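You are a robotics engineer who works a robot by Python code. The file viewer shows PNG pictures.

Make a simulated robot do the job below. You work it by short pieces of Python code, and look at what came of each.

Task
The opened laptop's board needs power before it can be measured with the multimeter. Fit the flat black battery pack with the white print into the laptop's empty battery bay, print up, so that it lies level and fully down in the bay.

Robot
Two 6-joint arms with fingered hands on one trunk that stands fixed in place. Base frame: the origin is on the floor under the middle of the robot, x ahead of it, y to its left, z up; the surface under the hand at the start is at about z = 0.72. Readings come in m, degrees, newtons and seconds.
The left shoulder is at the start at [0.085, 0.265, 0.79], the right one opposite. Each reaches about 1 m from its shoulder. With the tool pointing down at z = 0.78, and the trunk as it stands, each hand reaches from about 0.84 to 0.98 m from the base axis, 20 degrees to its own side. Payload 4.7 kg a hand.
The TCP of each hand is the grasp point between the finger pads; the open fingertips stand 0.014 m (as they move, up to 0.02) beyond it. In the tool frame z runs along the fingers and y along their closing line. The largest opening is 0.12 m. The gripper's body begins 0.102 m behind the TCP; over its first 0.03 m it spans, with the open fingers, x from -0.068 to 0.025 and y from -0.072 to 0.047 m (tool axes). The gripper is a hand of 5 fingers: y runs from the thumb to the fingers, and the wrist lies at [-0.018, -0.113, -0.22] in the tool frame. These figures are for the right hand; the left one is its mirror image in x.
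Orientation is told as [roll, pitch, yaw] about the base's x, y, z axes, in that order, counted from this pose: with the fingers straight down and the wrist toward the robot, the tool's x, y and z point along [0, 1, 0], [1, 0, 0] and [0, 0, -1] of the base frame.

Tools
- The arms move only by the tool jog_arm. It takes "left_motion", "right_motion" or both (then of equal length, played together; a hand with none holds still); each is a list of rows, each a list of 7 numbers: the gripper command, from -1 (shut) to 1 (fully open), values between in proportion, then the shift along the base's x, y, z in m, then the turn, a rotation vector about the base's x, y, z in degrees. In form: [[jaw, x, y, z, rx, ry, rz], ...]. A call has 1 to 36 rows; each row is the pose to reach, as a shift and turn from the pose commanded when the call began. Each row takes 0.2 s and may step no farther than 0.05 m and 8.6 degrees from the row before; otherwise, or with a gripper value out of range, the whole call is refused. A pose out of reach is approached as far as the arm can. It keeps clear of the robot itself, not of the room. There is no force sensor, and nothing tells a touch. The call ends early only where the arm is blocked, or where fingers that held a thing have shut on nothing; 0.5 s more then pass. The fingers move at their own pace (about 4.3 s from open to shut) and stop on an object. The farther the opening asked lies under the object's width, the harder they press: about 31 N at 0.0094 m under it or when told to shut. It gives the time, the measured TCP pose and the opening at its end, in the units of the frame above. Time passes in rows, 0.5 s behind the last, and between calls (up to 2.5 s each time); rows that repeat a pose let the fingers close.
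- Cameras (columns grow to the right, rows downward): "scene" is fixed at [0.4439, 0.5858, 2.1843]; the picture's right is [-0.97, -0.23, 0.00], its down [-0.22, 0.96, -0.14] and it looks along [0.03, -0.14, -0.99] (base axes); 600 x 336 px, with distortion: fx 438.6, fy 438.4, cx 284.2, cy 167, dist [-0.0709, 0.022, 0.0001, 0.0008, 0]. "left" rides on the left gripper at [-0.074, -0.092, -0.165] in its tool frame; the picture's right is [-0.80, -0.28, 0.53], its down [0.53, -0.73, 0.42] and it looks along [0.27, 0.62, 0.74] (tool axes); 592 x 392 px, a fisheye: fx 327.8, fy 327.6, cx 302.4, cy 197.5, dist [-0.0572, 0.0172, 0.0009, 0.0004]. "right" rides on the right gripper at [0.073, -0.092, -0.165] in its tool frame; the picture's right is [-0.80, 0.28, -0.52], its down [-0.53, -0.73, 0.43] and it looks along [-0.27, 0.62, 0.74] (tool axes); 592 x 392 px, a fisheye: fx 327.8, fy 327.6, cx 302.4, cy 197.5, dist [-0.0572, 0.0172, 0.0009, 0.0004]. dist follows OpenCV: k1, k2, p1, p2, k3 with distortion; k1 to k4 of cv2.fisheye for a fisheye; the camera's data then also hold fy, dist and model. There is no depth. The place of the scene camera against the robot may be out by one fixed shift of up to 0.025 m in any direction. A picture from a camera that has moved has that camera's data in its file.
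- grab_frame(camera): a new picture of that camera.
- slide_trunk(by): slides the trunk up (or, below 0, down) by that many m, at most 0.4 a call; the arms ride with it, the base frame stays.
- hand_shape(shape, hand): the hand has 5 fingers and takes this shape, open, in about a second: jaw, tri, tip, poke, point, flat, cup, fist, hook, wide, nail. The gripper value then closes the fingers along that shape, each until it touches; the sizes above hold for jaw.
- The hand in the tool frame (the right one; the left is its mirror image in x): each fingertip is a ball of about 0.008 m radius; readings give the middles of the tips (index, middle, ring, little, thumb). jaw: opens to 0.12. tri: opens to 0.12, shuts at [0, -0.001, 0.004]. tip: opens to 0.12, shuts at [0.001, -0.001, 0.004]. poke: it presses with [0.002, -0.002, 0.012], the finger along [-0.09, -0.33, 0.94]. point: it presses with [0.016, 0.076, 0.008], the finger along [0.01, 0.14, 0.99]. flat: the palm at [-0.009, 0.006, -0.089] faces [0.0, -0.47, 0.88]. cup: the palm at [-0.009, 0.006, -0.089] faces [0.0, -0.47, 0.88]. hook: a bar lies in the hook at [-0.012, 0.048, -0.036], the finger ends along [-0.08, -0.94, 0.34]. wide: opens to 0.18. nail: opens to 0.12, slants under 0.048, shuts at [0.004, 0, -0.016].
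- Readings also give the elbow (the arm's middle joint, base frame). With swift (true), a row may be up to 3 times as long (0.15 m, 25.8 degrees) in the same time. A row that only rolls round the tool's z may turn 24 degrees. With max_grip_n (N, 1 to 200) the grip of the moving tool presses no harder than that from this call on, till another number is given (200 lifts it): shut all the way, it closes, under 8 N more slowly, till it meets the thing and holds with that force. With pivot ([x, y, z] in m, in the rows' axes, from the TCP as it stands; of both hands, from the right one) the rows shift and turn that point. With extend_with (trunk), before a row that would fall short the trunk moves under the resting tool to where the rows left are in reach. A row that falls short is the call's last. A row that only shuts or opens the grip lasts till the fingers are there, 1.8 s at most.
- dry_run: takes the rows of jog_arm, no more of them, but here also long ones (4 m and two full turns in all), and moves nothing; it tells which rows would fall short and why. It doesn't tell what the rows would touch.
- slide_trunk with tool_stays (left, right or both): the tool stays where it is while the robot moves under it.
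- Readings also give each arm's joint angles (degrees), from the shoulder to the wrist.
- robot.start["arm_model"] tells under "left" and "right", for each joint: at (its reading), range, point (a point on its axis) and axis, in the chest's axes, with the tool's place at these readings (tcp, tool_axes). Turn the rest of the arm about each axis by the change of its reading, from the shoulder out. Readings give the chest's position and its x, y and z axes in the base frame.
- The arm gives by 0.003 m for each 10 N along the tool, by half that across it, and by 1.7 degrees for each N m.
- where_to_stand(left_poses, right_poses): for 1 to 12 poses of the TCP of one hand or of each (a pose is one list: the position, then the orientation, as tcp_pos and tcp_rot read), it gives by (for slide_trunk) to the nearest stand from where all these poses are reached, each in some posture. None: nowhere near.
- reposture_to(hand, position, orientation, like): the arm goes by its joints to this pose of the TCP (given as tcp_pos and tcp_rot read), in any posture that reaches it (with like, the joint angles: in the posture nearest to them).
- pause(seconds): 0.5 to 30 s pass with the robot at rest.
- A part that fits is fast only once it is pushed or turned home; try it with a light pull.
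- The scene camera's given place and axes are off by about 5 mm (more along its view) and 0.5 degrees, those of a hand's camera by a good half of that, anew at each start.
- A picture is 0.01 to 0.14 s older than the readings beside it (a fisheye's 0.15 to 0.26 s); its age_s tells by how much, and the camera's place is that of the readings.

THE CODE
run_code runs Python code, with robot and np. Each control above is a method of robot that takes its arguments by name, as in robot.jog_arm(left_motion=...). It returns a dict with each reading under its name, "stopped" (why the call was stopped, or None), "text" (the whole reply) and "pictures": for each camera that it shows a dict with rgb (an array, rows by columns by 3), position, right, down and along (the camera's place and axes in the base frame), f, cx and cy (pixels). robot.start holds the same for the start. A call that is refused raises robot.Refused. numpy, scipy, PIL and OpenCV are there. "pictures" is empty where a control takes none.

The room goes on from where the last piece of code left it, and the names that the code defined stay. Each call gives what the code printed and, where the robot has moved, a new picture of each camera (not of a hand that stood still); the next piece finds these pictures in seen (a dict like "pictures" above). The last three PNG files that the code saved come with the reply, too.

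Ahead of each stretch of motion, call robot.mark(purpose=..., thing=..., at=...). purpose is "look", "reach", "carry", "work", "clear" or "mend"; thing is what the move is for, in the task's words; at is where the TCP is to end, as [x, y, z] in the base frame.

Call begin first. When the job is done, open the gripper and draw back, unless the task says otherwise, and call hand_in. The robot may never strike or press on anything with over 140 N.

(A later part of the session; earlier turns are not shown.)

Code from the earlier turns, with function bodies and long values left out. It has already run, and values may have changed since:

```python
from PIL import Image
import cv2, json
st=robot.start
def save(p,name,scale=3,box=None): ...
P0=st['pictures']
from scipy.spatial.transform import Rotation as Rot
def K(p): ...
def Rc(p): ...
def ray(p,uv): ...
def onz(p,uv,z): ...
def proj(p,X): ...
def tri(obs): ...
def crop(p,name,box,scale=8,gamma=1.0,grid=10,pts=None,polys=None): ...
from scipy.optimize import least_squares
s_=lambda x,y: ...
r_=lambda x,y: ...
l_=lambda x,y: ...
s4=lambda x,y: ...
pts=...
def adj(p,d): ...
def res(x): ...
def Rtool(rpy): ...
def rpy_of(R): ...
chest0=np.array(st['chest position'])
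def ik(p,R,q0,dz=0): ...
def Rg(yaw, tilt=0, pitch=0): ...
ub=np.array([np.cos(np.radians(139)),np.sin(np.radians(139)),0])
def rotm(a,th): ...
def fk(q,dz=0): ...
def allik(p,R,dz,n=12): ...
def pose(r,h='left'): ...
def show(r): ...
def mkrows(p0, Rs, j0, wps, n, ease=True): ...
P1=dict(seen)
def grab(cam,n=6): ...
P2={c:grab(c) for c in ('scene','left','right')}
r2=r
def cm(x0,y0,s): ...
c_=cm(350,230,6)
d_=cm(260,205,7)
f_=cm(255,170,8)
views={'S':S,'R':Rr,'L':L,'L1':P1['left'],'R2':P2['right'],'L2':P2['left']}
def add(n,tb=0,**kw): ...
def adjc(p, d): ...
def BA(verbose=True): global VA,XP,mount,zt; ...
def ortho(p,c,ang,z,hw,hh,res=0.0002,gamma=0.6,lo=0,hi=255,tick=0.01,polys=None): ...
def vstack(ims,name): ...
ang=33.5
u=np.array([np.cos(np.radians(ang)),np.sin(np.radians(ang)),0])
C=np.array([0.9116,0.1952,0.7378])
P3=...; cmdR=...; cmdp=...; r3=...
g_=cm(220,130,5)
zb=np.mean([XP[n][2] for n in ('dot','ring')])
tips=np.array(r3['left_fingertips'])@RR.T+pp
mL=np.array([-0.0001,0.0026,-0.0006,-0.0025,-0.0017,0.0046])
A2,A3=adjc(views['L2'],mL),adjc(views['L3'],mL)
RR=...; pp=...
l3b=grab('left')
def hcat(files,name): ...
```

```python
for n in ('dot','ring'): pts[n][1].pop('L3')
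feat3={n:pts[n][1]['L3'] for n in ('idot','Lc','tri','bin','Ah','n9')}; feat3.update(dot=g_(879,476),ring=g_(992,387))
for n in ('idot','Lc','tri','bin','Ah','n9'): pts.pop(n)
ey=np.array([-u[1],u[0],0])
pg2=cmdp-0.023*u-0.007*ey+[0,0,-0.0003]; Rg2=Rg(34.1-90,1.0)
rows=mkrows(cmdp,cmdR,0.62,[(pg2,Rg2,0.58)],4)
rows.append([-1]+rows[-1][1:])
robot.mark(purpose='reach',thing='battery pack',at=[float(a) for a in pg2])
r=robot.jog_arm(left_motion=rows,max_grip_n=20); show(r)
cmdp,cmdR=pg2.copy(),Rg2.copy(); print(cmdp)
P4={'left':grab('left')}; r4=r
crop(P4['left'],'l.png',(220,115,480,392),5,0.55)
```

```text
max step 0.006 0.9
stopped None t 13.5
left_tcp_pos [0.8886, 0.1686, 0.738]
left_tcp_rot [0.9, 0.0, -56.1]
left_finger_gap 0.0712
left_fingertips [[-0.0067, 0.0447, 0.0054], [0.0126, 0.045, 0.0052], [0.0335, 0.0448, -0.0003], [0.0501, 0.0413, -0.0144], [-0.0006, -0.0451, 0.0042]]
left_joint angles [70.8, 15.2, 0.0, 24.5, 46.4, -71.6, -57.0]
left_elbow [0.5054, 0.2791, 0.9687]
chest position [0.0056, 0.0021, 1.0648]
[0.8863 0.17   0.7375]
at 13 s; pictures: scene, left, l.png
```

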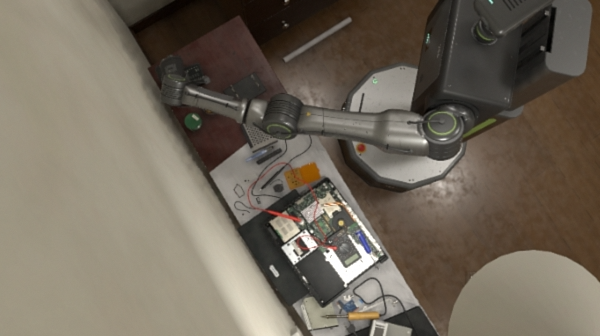

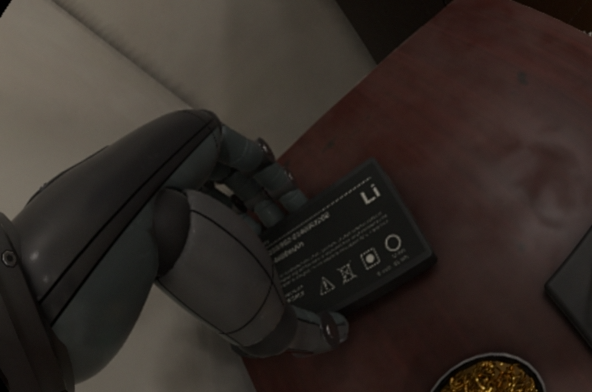

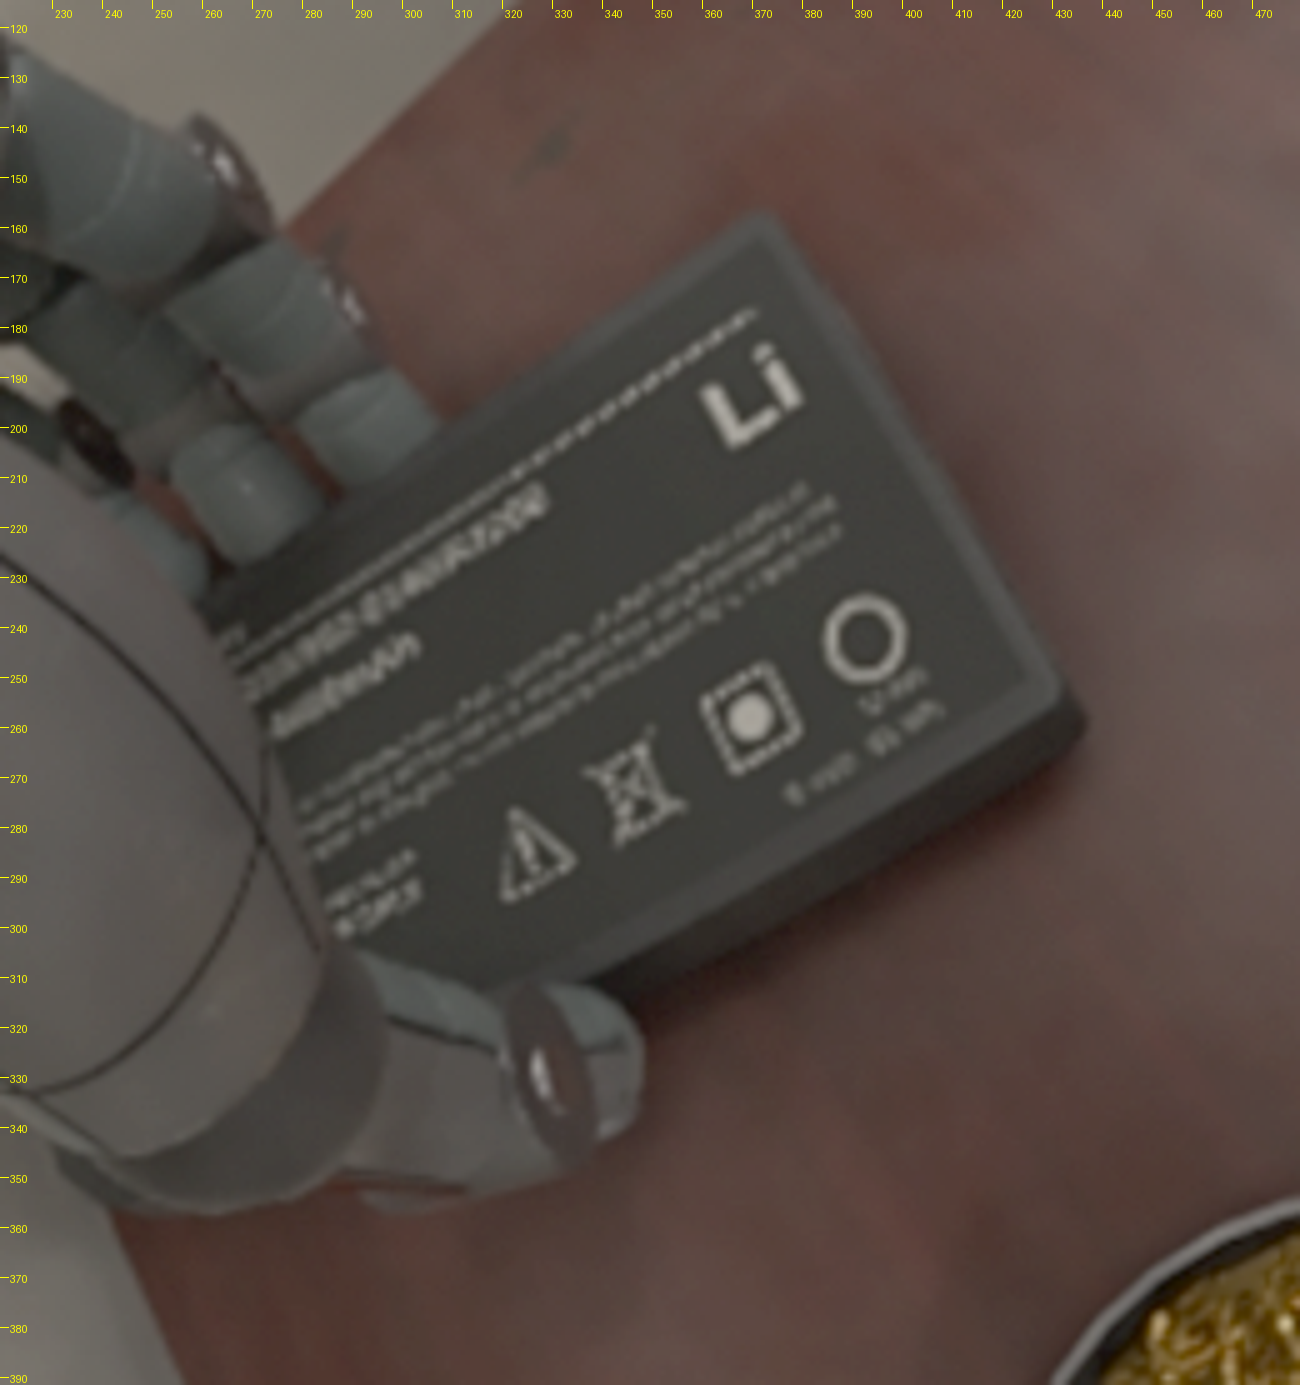

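```python
BA(False)
pbay=np.array([0.2848,0.7078,0])-0.005*ub
for dz in (0.46,0.5,0.54,0.58):
    out=[]
    for z in (0.75,0.80,0.85,0.90,0.95):
        q,e=ik(pbay+[0,0,z],Rg(49,1),[-30,70,0,115,20,-62,80],dz); out.append((z,round(e,1),q.round(0)[[0,1,3,4,5,6]].tolist()))
    print(dz,out)
for dz in (0.5,0.54):
    p0=cmdp+[0,0,dz-0.281]
    rows=mkrows(p0,cmdR,-1,[(np.array([0.58,0.40,0.94]),Rg(-8,1),-1),(pbay+[0,0,0.85],Rg(49,1),-1)],26)
    q=np.array(r['left_joint angles'])
    for rw in rows[1::2]:
        R=Rot.from_rotvec(rw[4:],degrees=True).as_matrix()@cmdR;p=p0+rw[1:4]
        q,e=ik(p,R,q,dz);P=fk(q,dz)[2]
        cor=np.array([[0.078,0.04,0],[0.068,0.07,-0.04],[0.078,-0.04,0]])@R.T+p
        print(p.round(3),q.round(0),round(e,1),P[3].round(2),'wall',((1.21-cor[:,:2].sum(1).max())/1.414).round(3))
```

```text
[[ 0.0053  0.0067 -0.0019 -0.0032  0.0025 -0.0042]
 [ 0.0026 -0.0014  0.0018  0.0016  0.007  -0.0004]
 [-0.0006  0.0031 -0.0006 -0.0029 -0.0006  0.0042]] zt 0.7221023259032004 0.0023453617500403413 cost 41.80403476110806 149
0.46 [(0.75, np.float64(0.0), [-38.0, 70.0, 112.0, 19.0, -52.0, 84.0]), (0.8, np.float64(0.0), [-45.0, 83.0, 117.0, 19.0, -50.0, 98.0]), (0.85, np.float64(6.4), [-64.0, 110.0, 121.0, 5.0, -44.0, 138.0]), (0.9, np.float64(42.7), [-58.0, 110.0, 126.0, 14.0, -56.0, 131.0]), (0.95, np.float64(72.7), [-49.0, 110.0, 132.0, 24.0, -70.0, 123.0])]
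0.5 [(0.75, np.float64(0.0), [-34.0, 62.0, 108.0, 17.0, -51.0, 77.0]), (0.8, np.float64(0.0), [-39.0, 72.0, 114.0, 19.0, -52.0, 86.0]), (0.85, np.float64(0.0), [-47.0, 86.0, 118.0, 19.0, -48.0, 102.0]), (0.9, np.float64(14.2), [-63.0, 110.0, 122.0, 7.0, -46.0, 137.0]), (0.95, np.float64(49.2), [-56.0, 110.0, 128.0, 16.0, -59.0, 129.0])]
0.54 [(0.75, np.float64(0.0), [-31.0, 55.0, 102.0, 14.0, -49.0, 71.0]), (0.8, np.float64(0.0), [-35.0, 64.0, 109.0, 17.0, -51.0, 78.0]), (0.85, np.float64(0.0), [-40.0, 74.0, 115.0, 19.0, -51.0, 89.0]), (0.9, np.float64(0.0), [-50.0, 91.0, 119.0, 17.0, -47.0, 107.0]), (0.95, np.float64(21.7), [-62.0, 110.0, 123.0, 8.0, -48.0, 135.0])]
0.58 [(0.75, np.float64(0.0), [-29.0, 50.0, 96.0, 12.0, -46.0, 67.0]), (0.8, np.float64(0.0), [-32.0, 57.0, 104.0, 15.0, -50.0, 72.0]), (0.85, np.float64(0.0), [-36.0, 66.0, 110.0, 18.0, -52.0, 80.0]), (0.9, np.float64(0.0), [-42.0, 77.0, 116.0, 19.0, -51.0, 91.0]), (0.95, np.float64(0.0), [-53.0, 96.0, 120.0, 15.0, -45.0, 115.0])]
max step 0.0343 4.5
[0.855 0.191 0.956] [ 60.  16.   0.  48.  43. -79. -44.] 0.0 [0.47 0.31 1.11] wall 0.034
[0.798 0.229 0.955] [ 48.  19.   0.  72.  40. -86. -30.] 0.0 [0.43 0.35 1.05] wall 0.05
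[0.743 0.268 0.953] [ 40.  22.   0.  88.  39. -91. -18.] 0.0 [0.38 0.39 1.01] wall 0.056
[0.69  0.309 0.949] [ 32.  27.   0. 101.  38. -93.  -8.] 0.0 [0.33 0.43 0.98] wall 0.063
[0.638 0.351 0.945] [ 25.  33.   0. 111.  38. -93.   3.] 0.0 [0.28 0.48 0.98] wall 0.065
[0.587 0.394 0.941] [ 17.  40.   0. 119.  39. -91.  14.] 0.0 [0.22 0.53 0.98] wall 0.067
[0.538 0.438 0.935] [  9.  48.   0. 124.  39. -87.  26.] 0.0 [0.16 0.58 1.01] wall 0.068
[0.49  0.483 0.925] [ -1.  58.   0. 128.  39. -81.  39.] 0.0 [0.1  0.63 1.05] wall 0.071
[0.444 0.53  0.912] [-12.  67.   0. 129.  36. -72.  53.] 0.0 [0.04 0.66 1.12] wall 0.074
[0.398 0.577 0.897] [-24.  76.   0. 129.  31. -63.  68.] 0.0 [0.   0.68 1.19] wall 0.078
[0.354 0.626 0.88 ] [-35.  82.   0. 126.  25. -56.  84.] 0.0 [-0.02  0.69  1.24] wall 0.082
[0.311 0.676 0.861] [-44.  86.   0. 121.  20. -51.  97.] 0.0 [-0.03  0.69  1.28] wall 0.086
[0.289 0.705 0.85 ] [-47.  86.   0. 118.  19. -48. 102.] 0.0 [-0.04  0.68  1.29] wall 0.088
max step 0.0341 4.6
[0.855 0.19  0.992] [ 60.  16.   0.  47.  43. -79. -45.] 0.0 [0.47 0.31 1.15] wall 0.034
[0.799 0.228 0.983] [ 48.  18.   0.  71.  40. -85. -31.] 0.0 [0.42 0.35 1.08] wall 0.05
[0.744 0.267 0.974] [ 39.  21.   0.  87.  38. -89. -20.] 0.0 [0.37 0.39 1.04] wall 0.056
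[0.691 0.308 0.964] [ 30.  25.   0.  99.  37. -90. -10.] 0.0 [0.32 0.43 1.01] wall 0.063
[0.639 0.35  0.953] [ 23.  30.   0. 108.  36. -90.   0.] 0.0 [0.27 0.47 1.  ] wall 0.065
[0.589 0.392 0.942] [ 15.  36.   0. 116.  36. -88.  10.] 0.0 [0.21 0.51 1.  ] wall 0.066
[0.54  0.436 0.93 ] [  6.  43.   0. 121.  35. -84.  21.] 0.0 [0.15 0.56 1.02] wall 0.068
[0.492 0.482 0.917] [ -3.  51.   0. 124.  33. -78.  33.] 0.0 [0.08 0.6  1.05] wall 0.071
[0.445 0.528 0.904] [-12.  58.   0. 125.  31. -71.  45.] 0.0 [0.03 0.63 1.1 ] wall 0.074
[0.399 0.576 0.89 ] [-22.  65.   0. 125.  27. -65.  58.] 0.0 [-0.02  0.65  1.15] wall 0.077
[0.355 0.626 0.875] [-30.  70.   0. 122.  23. -59.  72.] 0.0 [-0.04  0.66  1.2 ] wall 0.081
[0.312 0.676 0.859] [-37.  73.   0. 118.  20. -54.  83.] 0.0 [-0.06  0.67  1.23] wall 0.086
[0.289 0.705 0.85 ] [-40.  74.   0. 115.  19. -51.  89.] 0.0 [-0.07  0.67  1.25] wall 0.088
at 13 s; pictures: none, as the robot has not moved
```

```python
print('probe rear',tri([(VA['L'],(905/2.5,690/2.5)),(VA['L1'],c_(395,430)),(VA['S'],f_(70,315))]))
robot.mark(purpose='carry',thing='battery pack',at=[float(pbay[0]),float(pbay[1]),0.84])
r=robot.slide_trunk(by=0.24); show(r)
cmdp=cmdp+[0,0,0.24]
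P5={'left':grab('left')}; r5=r
crop(P5['left'],'l.png',(220,115,480,392),5,0.55)
```

```text
probe rear (array([0.514 , 0.5464, 0.7375]), [array([ 0.2, -6. ]), array([1.5, 2.1]), array([-0.1,  1.2])])
stopped the arm was blocked (arm near the robot's body); the commanded pose is now the measured one t 16.6
left_tcp_pos [0.8904, 0.1705, 0.9341]
left_tcp_rot [0.8, 0.0, -56.1]
left_finger_gap 0.0711
left_fingertips [[-0.0067, 0.0447, 0.0054], [0.0126, 0.045, 0.0052], [0.0335, 0.0448, -0.0003], [0.0501, 0.0413, -0.0144], [-0.0002, -0.0443, 0.0041]]
left_joint angles [70.1, 15.3, 0.0, 26.9, 46.1, -72.9, -55.8]
left_elbow [0.5026, 0.2856, 1.1549]
chest position [0.0099, 0.002, 1.2568]
at 17 s; pictures: scene, right, left, l.png
```

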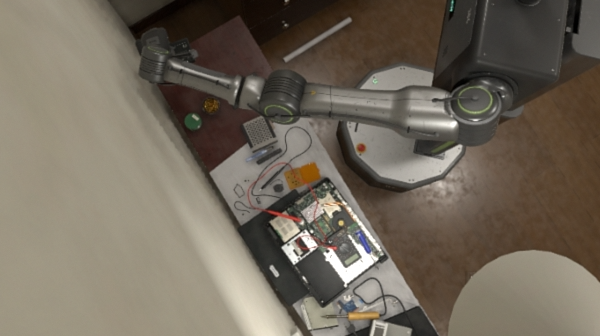

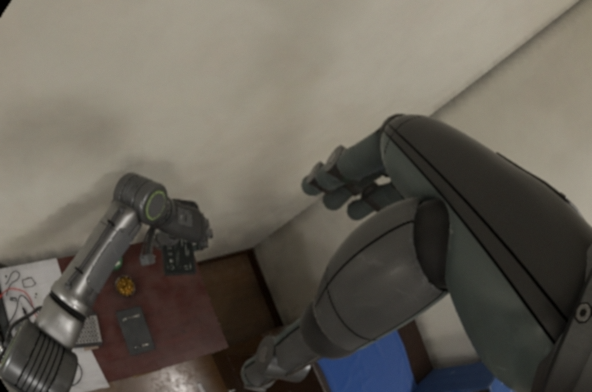

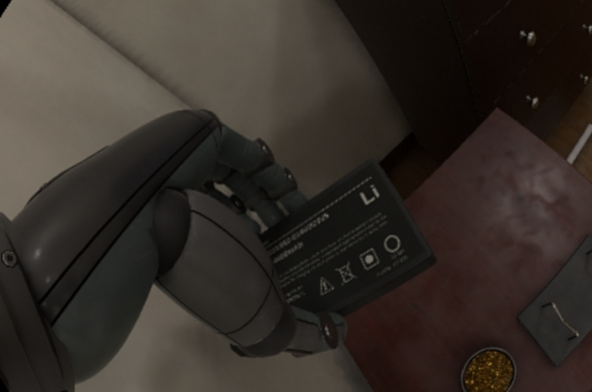

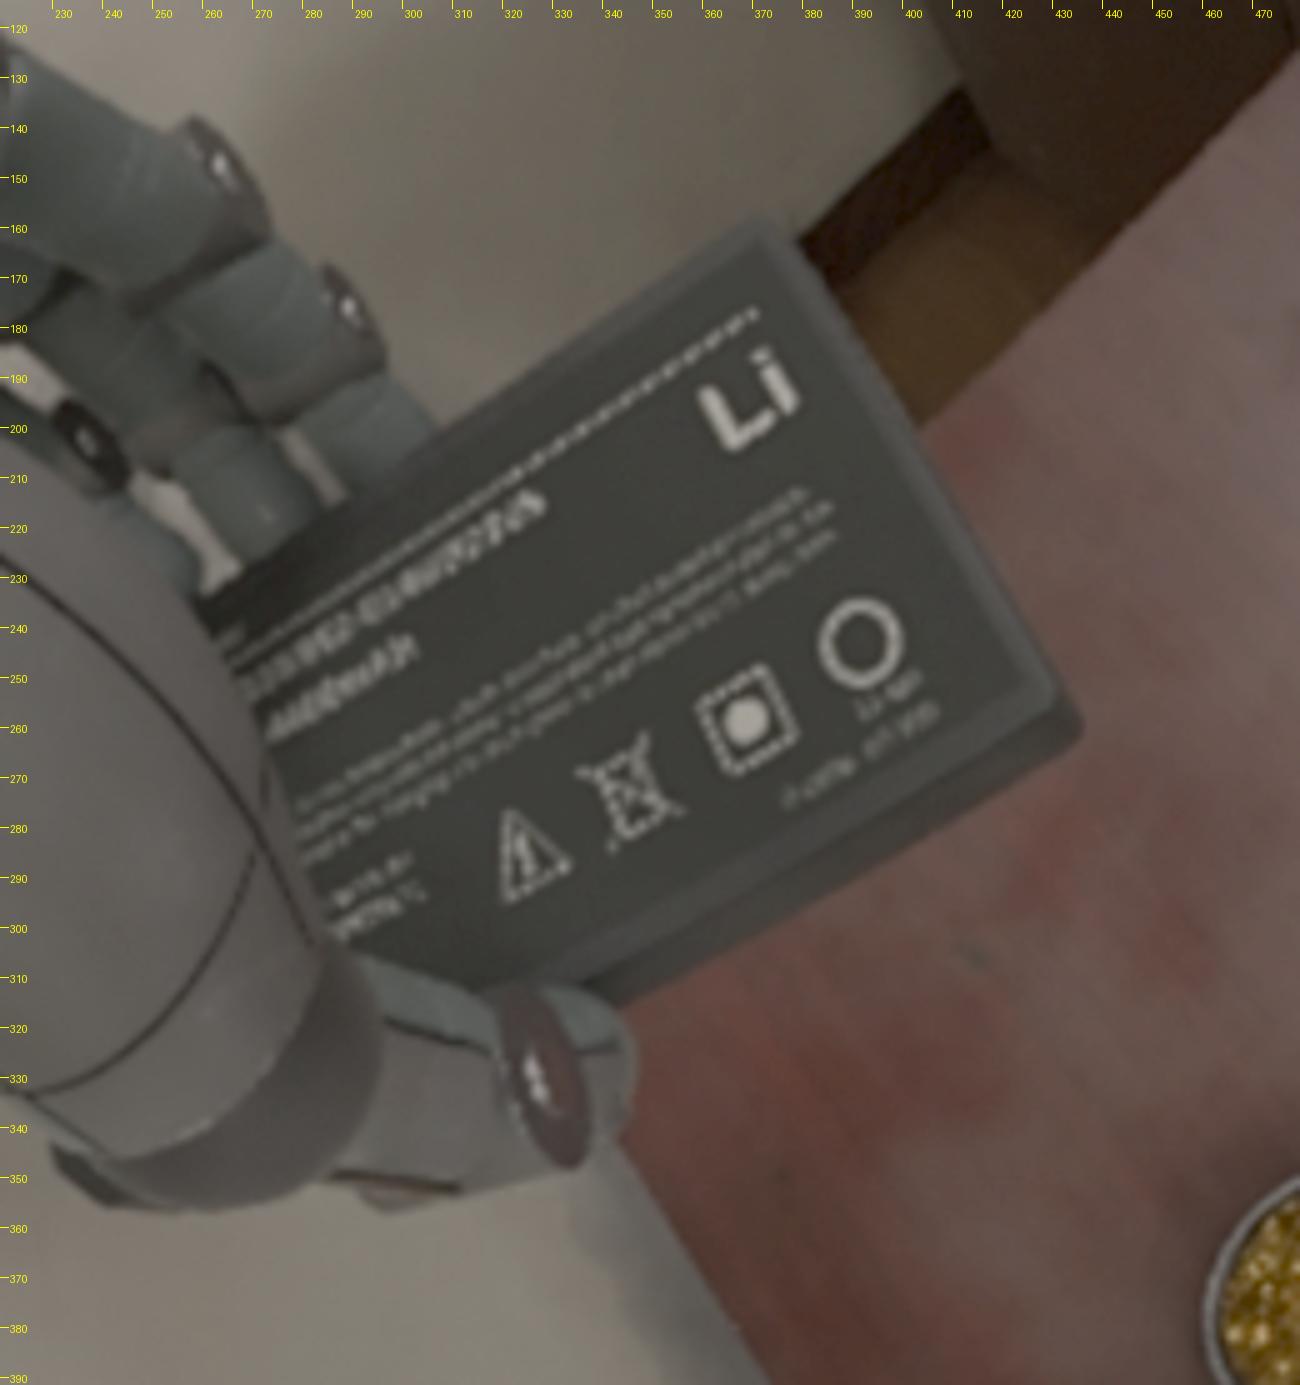

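```python
print(r['text'])
dz=r['chest position'][2]-chest0[2];print(dz)
cmdp,cmdR=pose(r)
rows=mkrows(cmdp,cmdR,-1,[(np.array([0.58,0.40,0.90]),Rg(-8,1),-1),(pbay+[0,0,0.82],Rg(49,1),-1)],26)
q=np.array(r['left_joint angles'])
for rw in rows[1::2]:
    R=Rot.from_rotvec(rw[4:],degrees=True).as_matrix()@cmdR;p=cmdp+rw[1:4]
    q,e=ik(p,R,q,dz);P=fk(q,dz)[2]
    print(p.round(3),q.round(0),round(e,1),P[3].round(2))
print(robot.dry_run(left_motion=rows)['text'])
crop(seen['scene'],'s.png',(300,0,600,336),4,0.65)
```

```text
t: 16.6
left_tcp_pos: [0.8904, 0.1705, 0.9341]
left_tcp_rot: [0.8, 0.0, -56.1]
left_finger_gap: 0.0711
left_shape: jaw
left_fingertips: [[-0.0067, 0.0447, 0.0054], [0.0126, 0.045, 0.0052], [0.0335, 0.0448, -0.0003], [0.0501, 0.0413, -0.0144], [-0.0002, -0.0443, 0.0041]]
left_joint angles: [70.1, 15.3, 0.0, 26.9, 46.1, -72.9, -55.8]
left_elbow: [0.5026, 0.2856, 1.1549]
right_tcp_pos: [0.6977, 0.1178, 1.4971]
right_tcp_rot: [0.0, 0.3, 0.0]
right_finger_gap: 0.1198
right_shape: jaw
right_fingertips: [[0.0067, 0.0679, 0.0042], [-0.0124, 0.0677, 0.0048], [-0.0327, 0.0685, -0.0004], [-0.0509, 0.0671, -0.0222], [-0.0004, -0.0689, 0.0036]]
right_joint angles: [122.0, 0.1, 0.0, 33.2, 12.1, -112.6, 32.6]
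right_elbow: [0.4173, -0.0658, 1.4868]
trunk travel left (down, up): [-0.733, 0.207]
chest position: [0.0099, 0.002, 1.2568]
chest axes: [[1.0, -0.0001, -0.0075], [0.0, 1.0, -0.0015], [0.0075, 0.0015, 1.0]]
stopped: the arm was blocked (arm near the robot's body); the commanded pose is now the measured one
0.47329999999999994
max step 0.0342 4.6
[0.859 0.191 0.932] [ 61.  16.   0.  46.  43. -79. -45.] 0.0 [0.48 0.31 1.1 ]
[0.802 0.228 0.928] [ 49.  19.   0.  70.  40. -86. -31.] 0.0 [0.43 0.35 1.02]
[0.747 0.267 0.923] [ 40.  22.   0.  87.  39. -90. -19.] 0.0 [0.38 0.39 0.98]
[0.693 0.307 0.916] [ 32.  26.   0. 100.  38. -92.  -9.] 0.0 [0.33 0.43 0.95]
[0.64  0.349 0.909] [ 24.  32.   0. 110.  38. -92.   2.] 0.0 [0.28 0.48 0.94]
[0.59  0.392 0.902] [ 17.  38.   0. 117.  38. -90.  13.] 0.0 [0.22 0.52 0.95]
[0.54  0.436 0.893] [  8.  46.   0. 123.  38. -86.  24.] 0.0 [0.16 0.57 0.97]
[0.492 0.481 0.883] [ -1.  55.   0. 127.  37. -80.  36.] 0.0 [0.09 0.62 1.01]
[0.445 0.528 0.871] [-12.  64.   0. 128.  34. -72.  50.] 0.0 [0.04 0.65 1.07]
[0.399 0.576 0.858] [-23.  72.   0. 128.  30. -64.  65.] 0.0 [-0.    0.67  1.14]
[0.355 0.625 0.844] [-33.  79.   0. 125.  25. -57.  80.] 0.0 [-0.03  0.68  1.2 ]
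[0.312 0.676 0.829] [-42.  84.   0. 121.  20. -51.  95.] 0.0 [-0.04  0.68  1.24]
[0.289 0.705 0.82 ] [-46.  85.   0. 118.  19. -49. 101.] 0.0 [-0.04  0.68  1.25]
every row is in reach
left fingertips at the last pose, as now bent (base frame): [[0.318, 0.732, 0.82], [0.303, 0.745, 0.82], [0.288, 0.758, 0.825], [0.273, 0.767, 0.84], [0.253, 0.668, 0.82]]
at 17 s; pictures: scene, s.png
```

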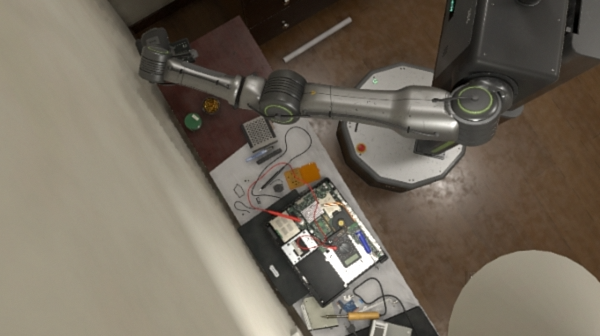

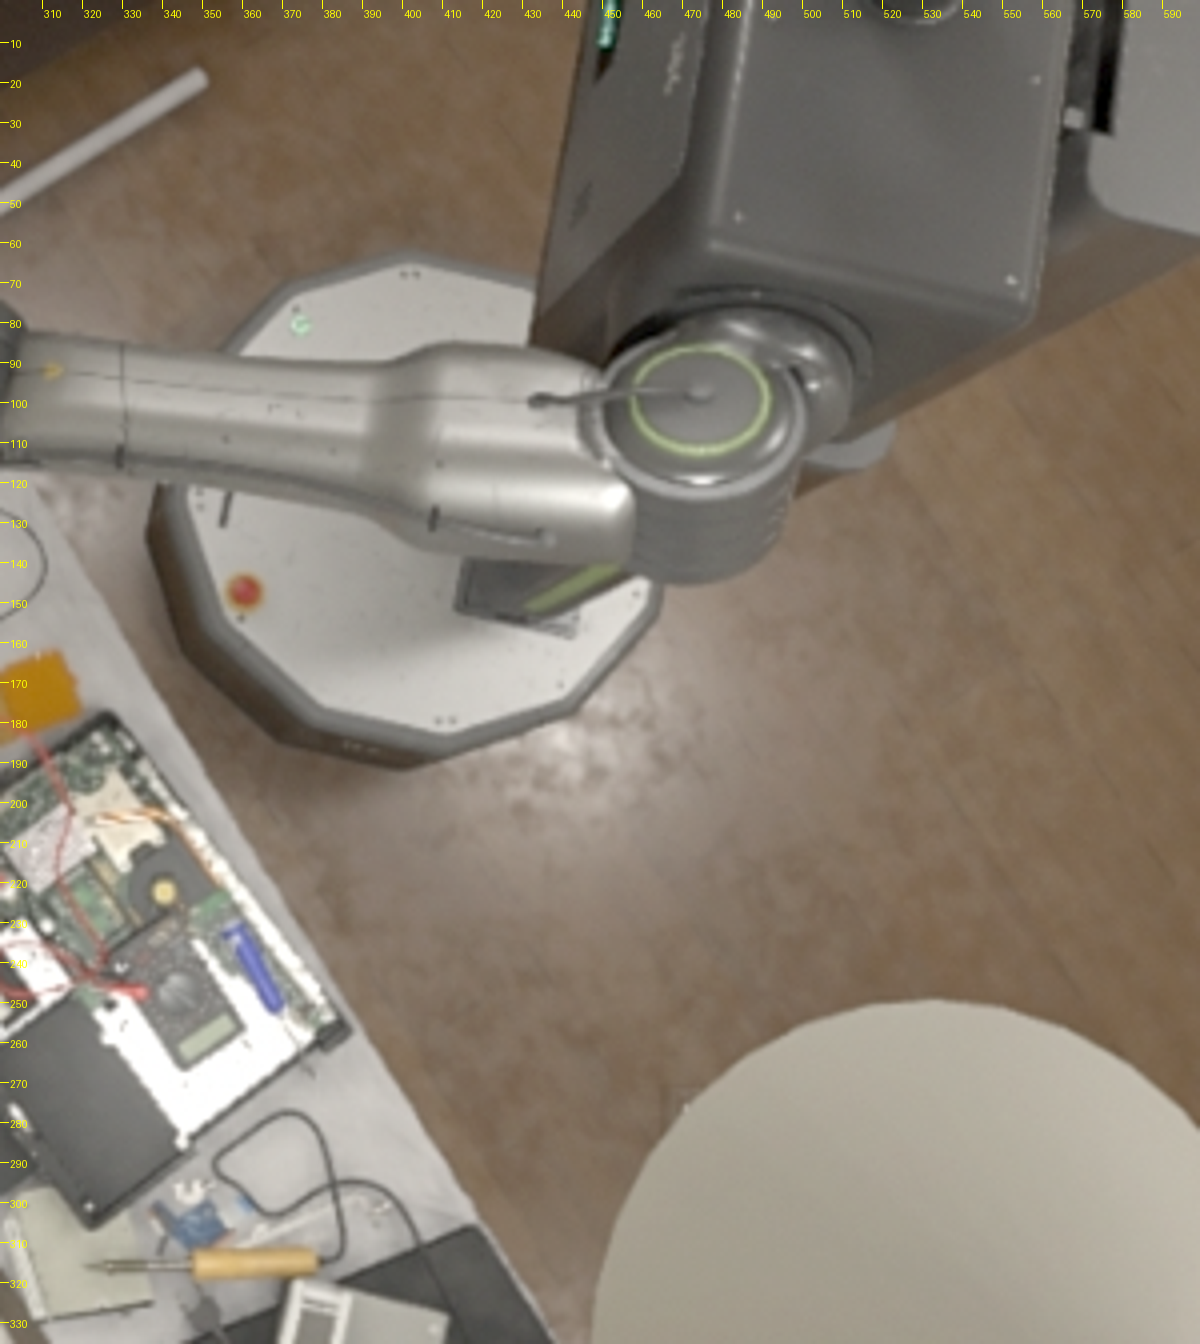

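```python
S5=adjc(grab('scene'),mount['S'])
g=S5['f32'][...,2]
m=(g>0.5*(g[300,520]+g[270,450])).astype(np.uint8); m[:240]=0;m[:,:442]=0
cs_,_=cv2.findContours(m,cv2.RETR_EXTERNAL,cv2.CHAIN_APPROX_NONE);c=max(cs_,key=len).reshape(-1,2);c=c[(c[:,0]<597)&(c[:,1]<333)]
X=onz(S5,c,0.7)[:,:2]
s=least_squares(lambda x:np.linalg.norm(X-x[:2],axis=1)-x[2],[-0.4,0.8,0.3]);print('disc',s.x,s.fun.std()/s.x[2])
D=ray(S5,c)
s=least_squares(lambda x:np.arccos(D@(np.r_[x[:2],-1]/np.linalg.norm(np.r_[x[:2],-1])))-x[2],[-0.5,0.1,0.17]);print('sphere',s.x,s.fun.std()/s.x[2])
ims=[]
for p in (P0['scene'],P1['scene'],P2['scene'],S5):
    a=p['rgb'][200:336,380:600].astype(float).mean(2);a=cv2.GaussianBlur(a,(0,0),1.5);a/=np.median(p['rgb'][200:320,10:100].astype(float).mean(2))
    ims.append(a)
o=np.vstack([np.hstack([np.log(a/ims[2])*600+128 for a in (ims[0],ims[1])]),np.hstack([np.log(ims[3]/ims[2])*600+128,np.log(ims[2]/ims[2].min()+0.01)*700%255])])
Image.fromarray(np.clip(o,0,255).astype(np.uint8)).resize((1320,816)).save('s.png')
```

```text
disc [-0.4727  0.765   0.3022] 0.003478411949419678
sphere [-0.6094  0.1006  0.1567] 0.016204641798963432
at 17 s; pictures: s.png
```

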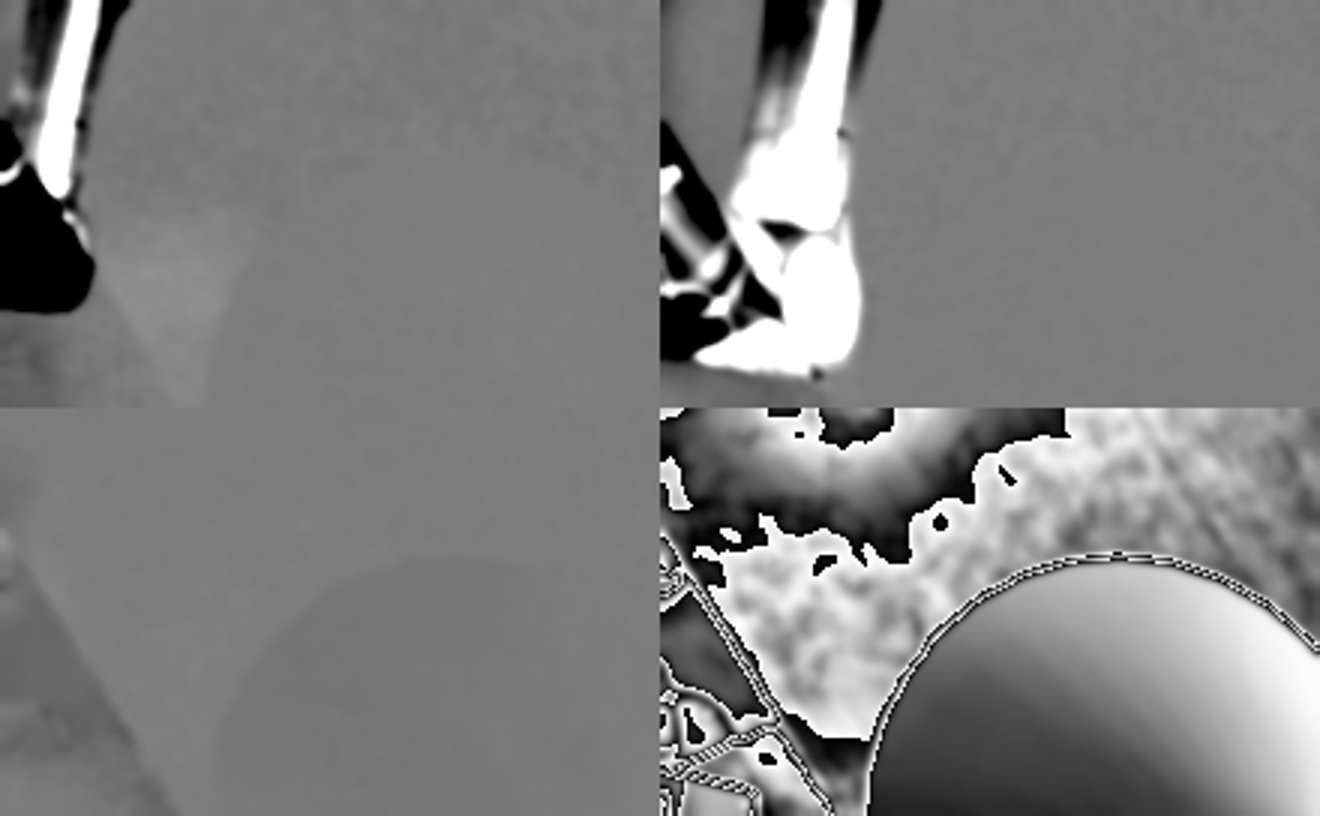

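```python
pp,RR=pose(r5); camR_t=RR.T@Rc(P5['left']); cam_t=np.array([-0.074,-0.092,-0.165])
def simcam(p,R):
    q=dict(P5['left']);q['position']=p+R@cam_t;q['right'],q['down'],q['along']=(R@camR_t).T;return q
vb=np.array([-ub[1],ub[0],0]); cbay=np.array([0.2848,0.7078,0.747])
def rect(c,ex,ey,hx,hy,n=8):
    cs=[(-1,-1),(1,-1),(1,1),(-1,1),(-1,-1)];o=[]
    for a,b in zip(cs[:-1],cs[1:]):
        for t in np.linspace(0,1,n): o.append(c+ex*hx*(a[0]+(b[0]-a[0])*t)+ey*hy*(a[1]+(b[1]-a[1])*t))
    return np.array(o)
polys=[]
for (d,z,yaw,side),col in zip([(0.22,0.86,49,0.0),(0.18,0.84,45,0.0),(0.18,0.85,49,0.0),(0.0,0.81,49,0)],['red','lime','cyan','yellow']):
    p=pbay-d*ub+side*vb+[0,0,z];R=Rg(yaw,1)
    polys.append((proj(simcam(p,R),rect(cbay,ub,vb,0.076,0.043)),col))
    q,e=ik(p,R,[-20,60,0,120,30,-60,60],dz);print(p,q.round(0),round(e,1),fk(q,dz)[2][3],proj(S5,fk(q,dz)[2][3]))
crop(P5['left'],'l.png',(0,0,592,420),2,0.6,grid=50,polys=polys)
```

```text
[0.4546 0.5602 0.86  ] [ -4.  53.   0. 126.  20. -97.  69.] 0.0 [0.078  0.6095 1.    ] [[412.2198 266.3338]]
[0.4244 0.5864 0.84  ] [-12.  59.   0. 125.  23. -85.  70.] 0.0 [0.0294 0.634  1.0397] [[433.1264 281.2451]]
[0.4244 0.5864 0.85  ] [-11.  59.   0. 126.  23. -89.  74.] 0.0 [0.0381 0.6347 1.0396] [[429.781  280.7809]]
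[0.2886 0.7045 0.81  ] [-44.  82.   0. 117.  19. -50.  97.] 0.0 [-0.0504  0.6794  1.231 ] [[495.0197 320.8048]]
at 17 s; pictures: l.png
```

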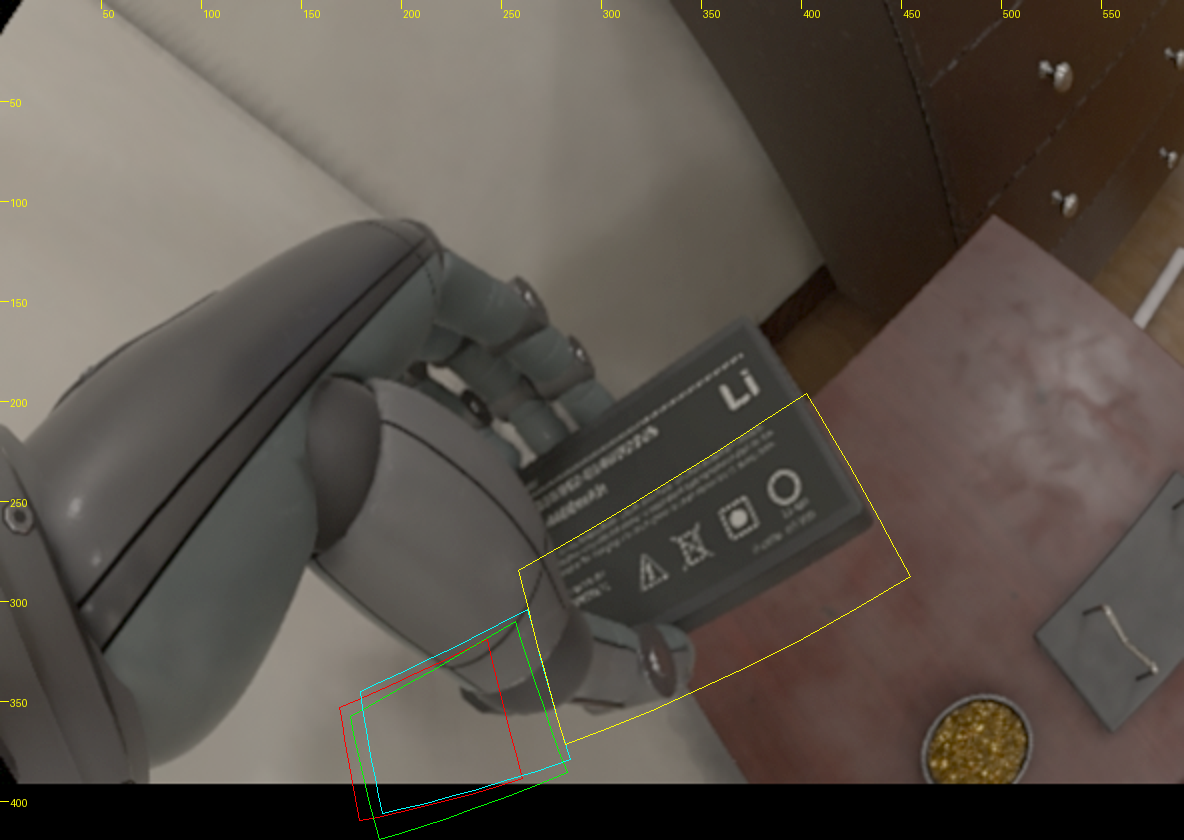

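```python
vstack([ortho(v,(0.42,0.55),139,0.755,0.16,0.11,res=0.0004,hi=230,tick=0.02) for v in (S5,VA['L1'])],'l.png')
```

```text
at 17 s; pictures: l.png
```

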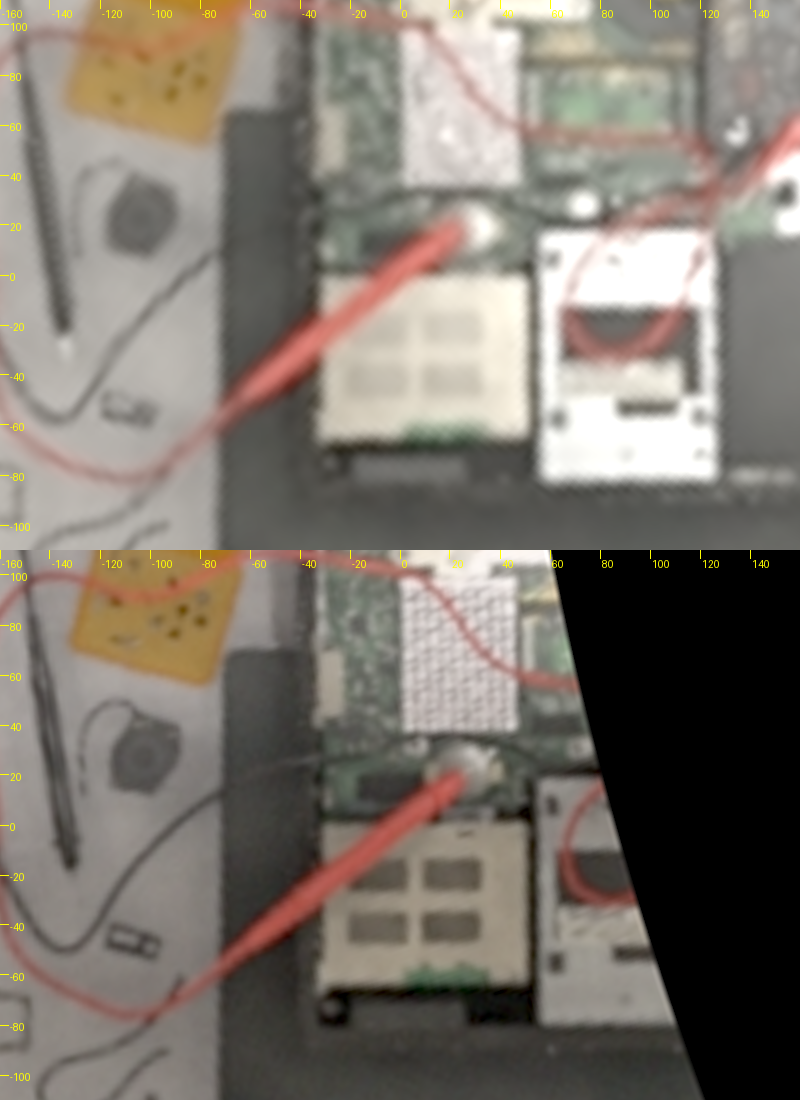

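```python
pv=pbay-0.22*ub+0.012*vb+[0,0,0.855]; Rv=Rg(49,1)
rows=mkrows(cmdp,cmdR,-1,[(np.array([0.66,0.335,0.905]),Rg(-8,1),-1),(pv,Rv,-1)],20)
d=robot.dry_run(left_motion=rows)['text'];print(d)
if d.startswith('every row'):
    robot.mark(purpose='carry',thing='battery pack',at=[float(a) for a in pv])
    r=robot.jog_arm(left_motion=rows); show(r)
    cmdp,cmdR=pv.copy(),Rv.copy(); print(cmdp)
    P6={c:grab(c) for c in ('left','scene')}; r6=r
    crop(P6['left'],'l.png',(130,280,320,392),7,0.55)
```

```text
max step 0.0348 5.9
every row is in reach
left fingertips at the last pose, as now bent (base frame): [[0.476, 0.578, 0.855], [0.461, 0.592, 0.855], [0.446, 0.605, 0.86], [0.431, 0.613, 0.875], [0.411, 0.515, 0.855]]
stopped None t 22.1
left_tcp_pos [0.4421, 0.55, 0.8602]
left_tcp_rot [1.3, -0.1, 48.9]
left_finger_gap 0.0711
left_fingertips [[-0.0067, 0.0447, 0.0054], [0.0126, 0.045, 0.0052], [0.0335, 0.0448, -0.0003], [0.0501, 0.0413, -0.0144], [-0.0002, -0.0443, 0.0041]]
left_joint angles [-5.1, 52.9, 0.0, 129.5, 19.6, -99.5, 70.1]
left_elbow [0.068, 0.6078, 0.9976]
chest position [0.0047, 0.0027, 1.2555]
[0.4467 0.5511 0.855 ]
at 22 s; pictures: scene, right, left, l.png
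```

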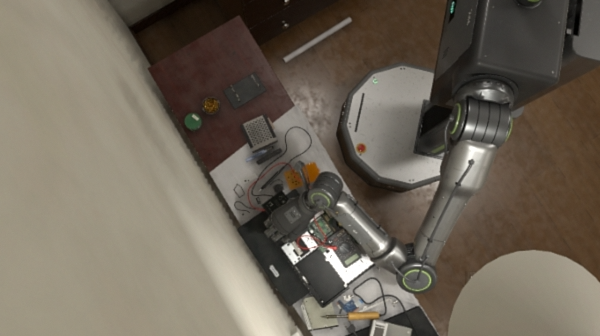

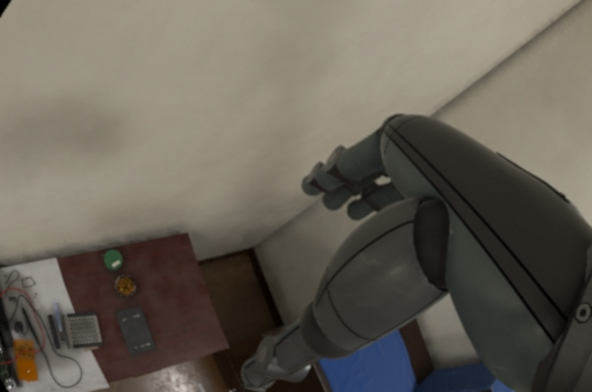

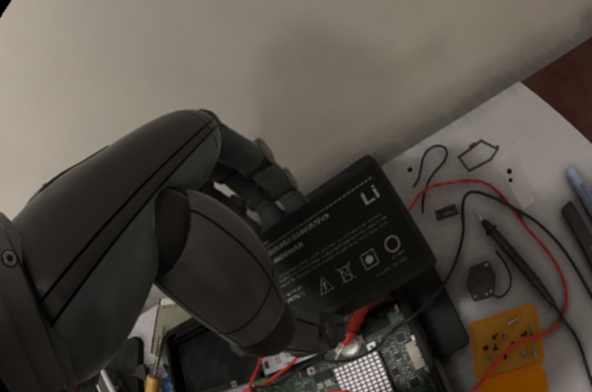

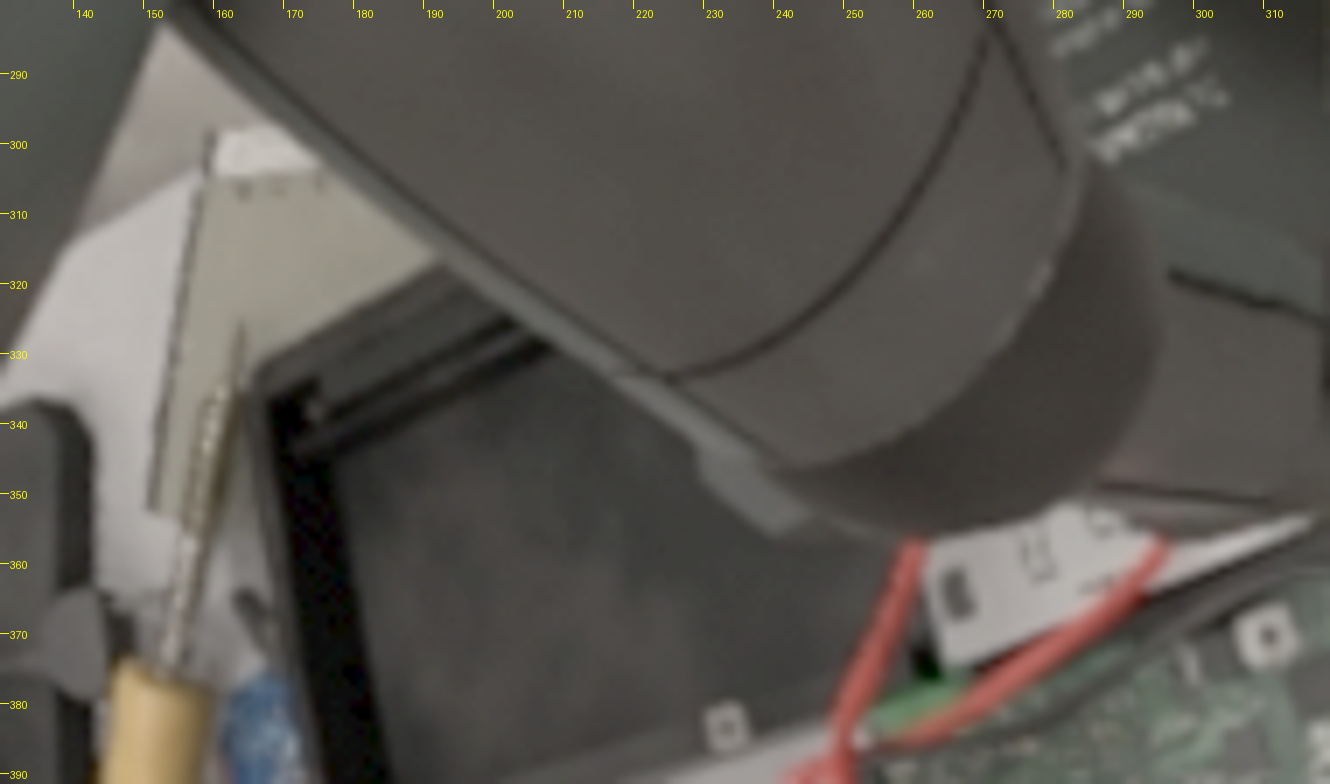

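```python
A6=adjc(P6['left'],mount['L'])
for n in ('screw','scr2','spk','or1','cloth','grid','tpc2','h2'): print(n,proj(A6,XP[n]))
crop(P6['left'],'l.png',(300,70,592,392),4,0.6)
vstack([ortho(v,(0.29,0.71),139,0.746,0.13,0.07,hi=120) for v in (A6,S5)],'s.png')
vstack([ortho(v,(0.42,0.55),139,0.748,0.16,0.11,res=0.0004,hi=230,tick=0.02) for v in (A6,VA['L1'],VA['L'])],'r.png')
```

```text
screw [[408.8591 167.3483]]
scr2 [[507.9838 168.7063]]
spk [[479.8159 277.7556]]
or1 [[533.211  300.2085]]
cloth [[517.6552  79.0585]]
grid [[374.1446 348.3601]]
tpc2 [[320.3462 350.9545]]
h2 [[308.5989 343.6719]]
at 22 s; pictures: l.png, s.png, r.png
```

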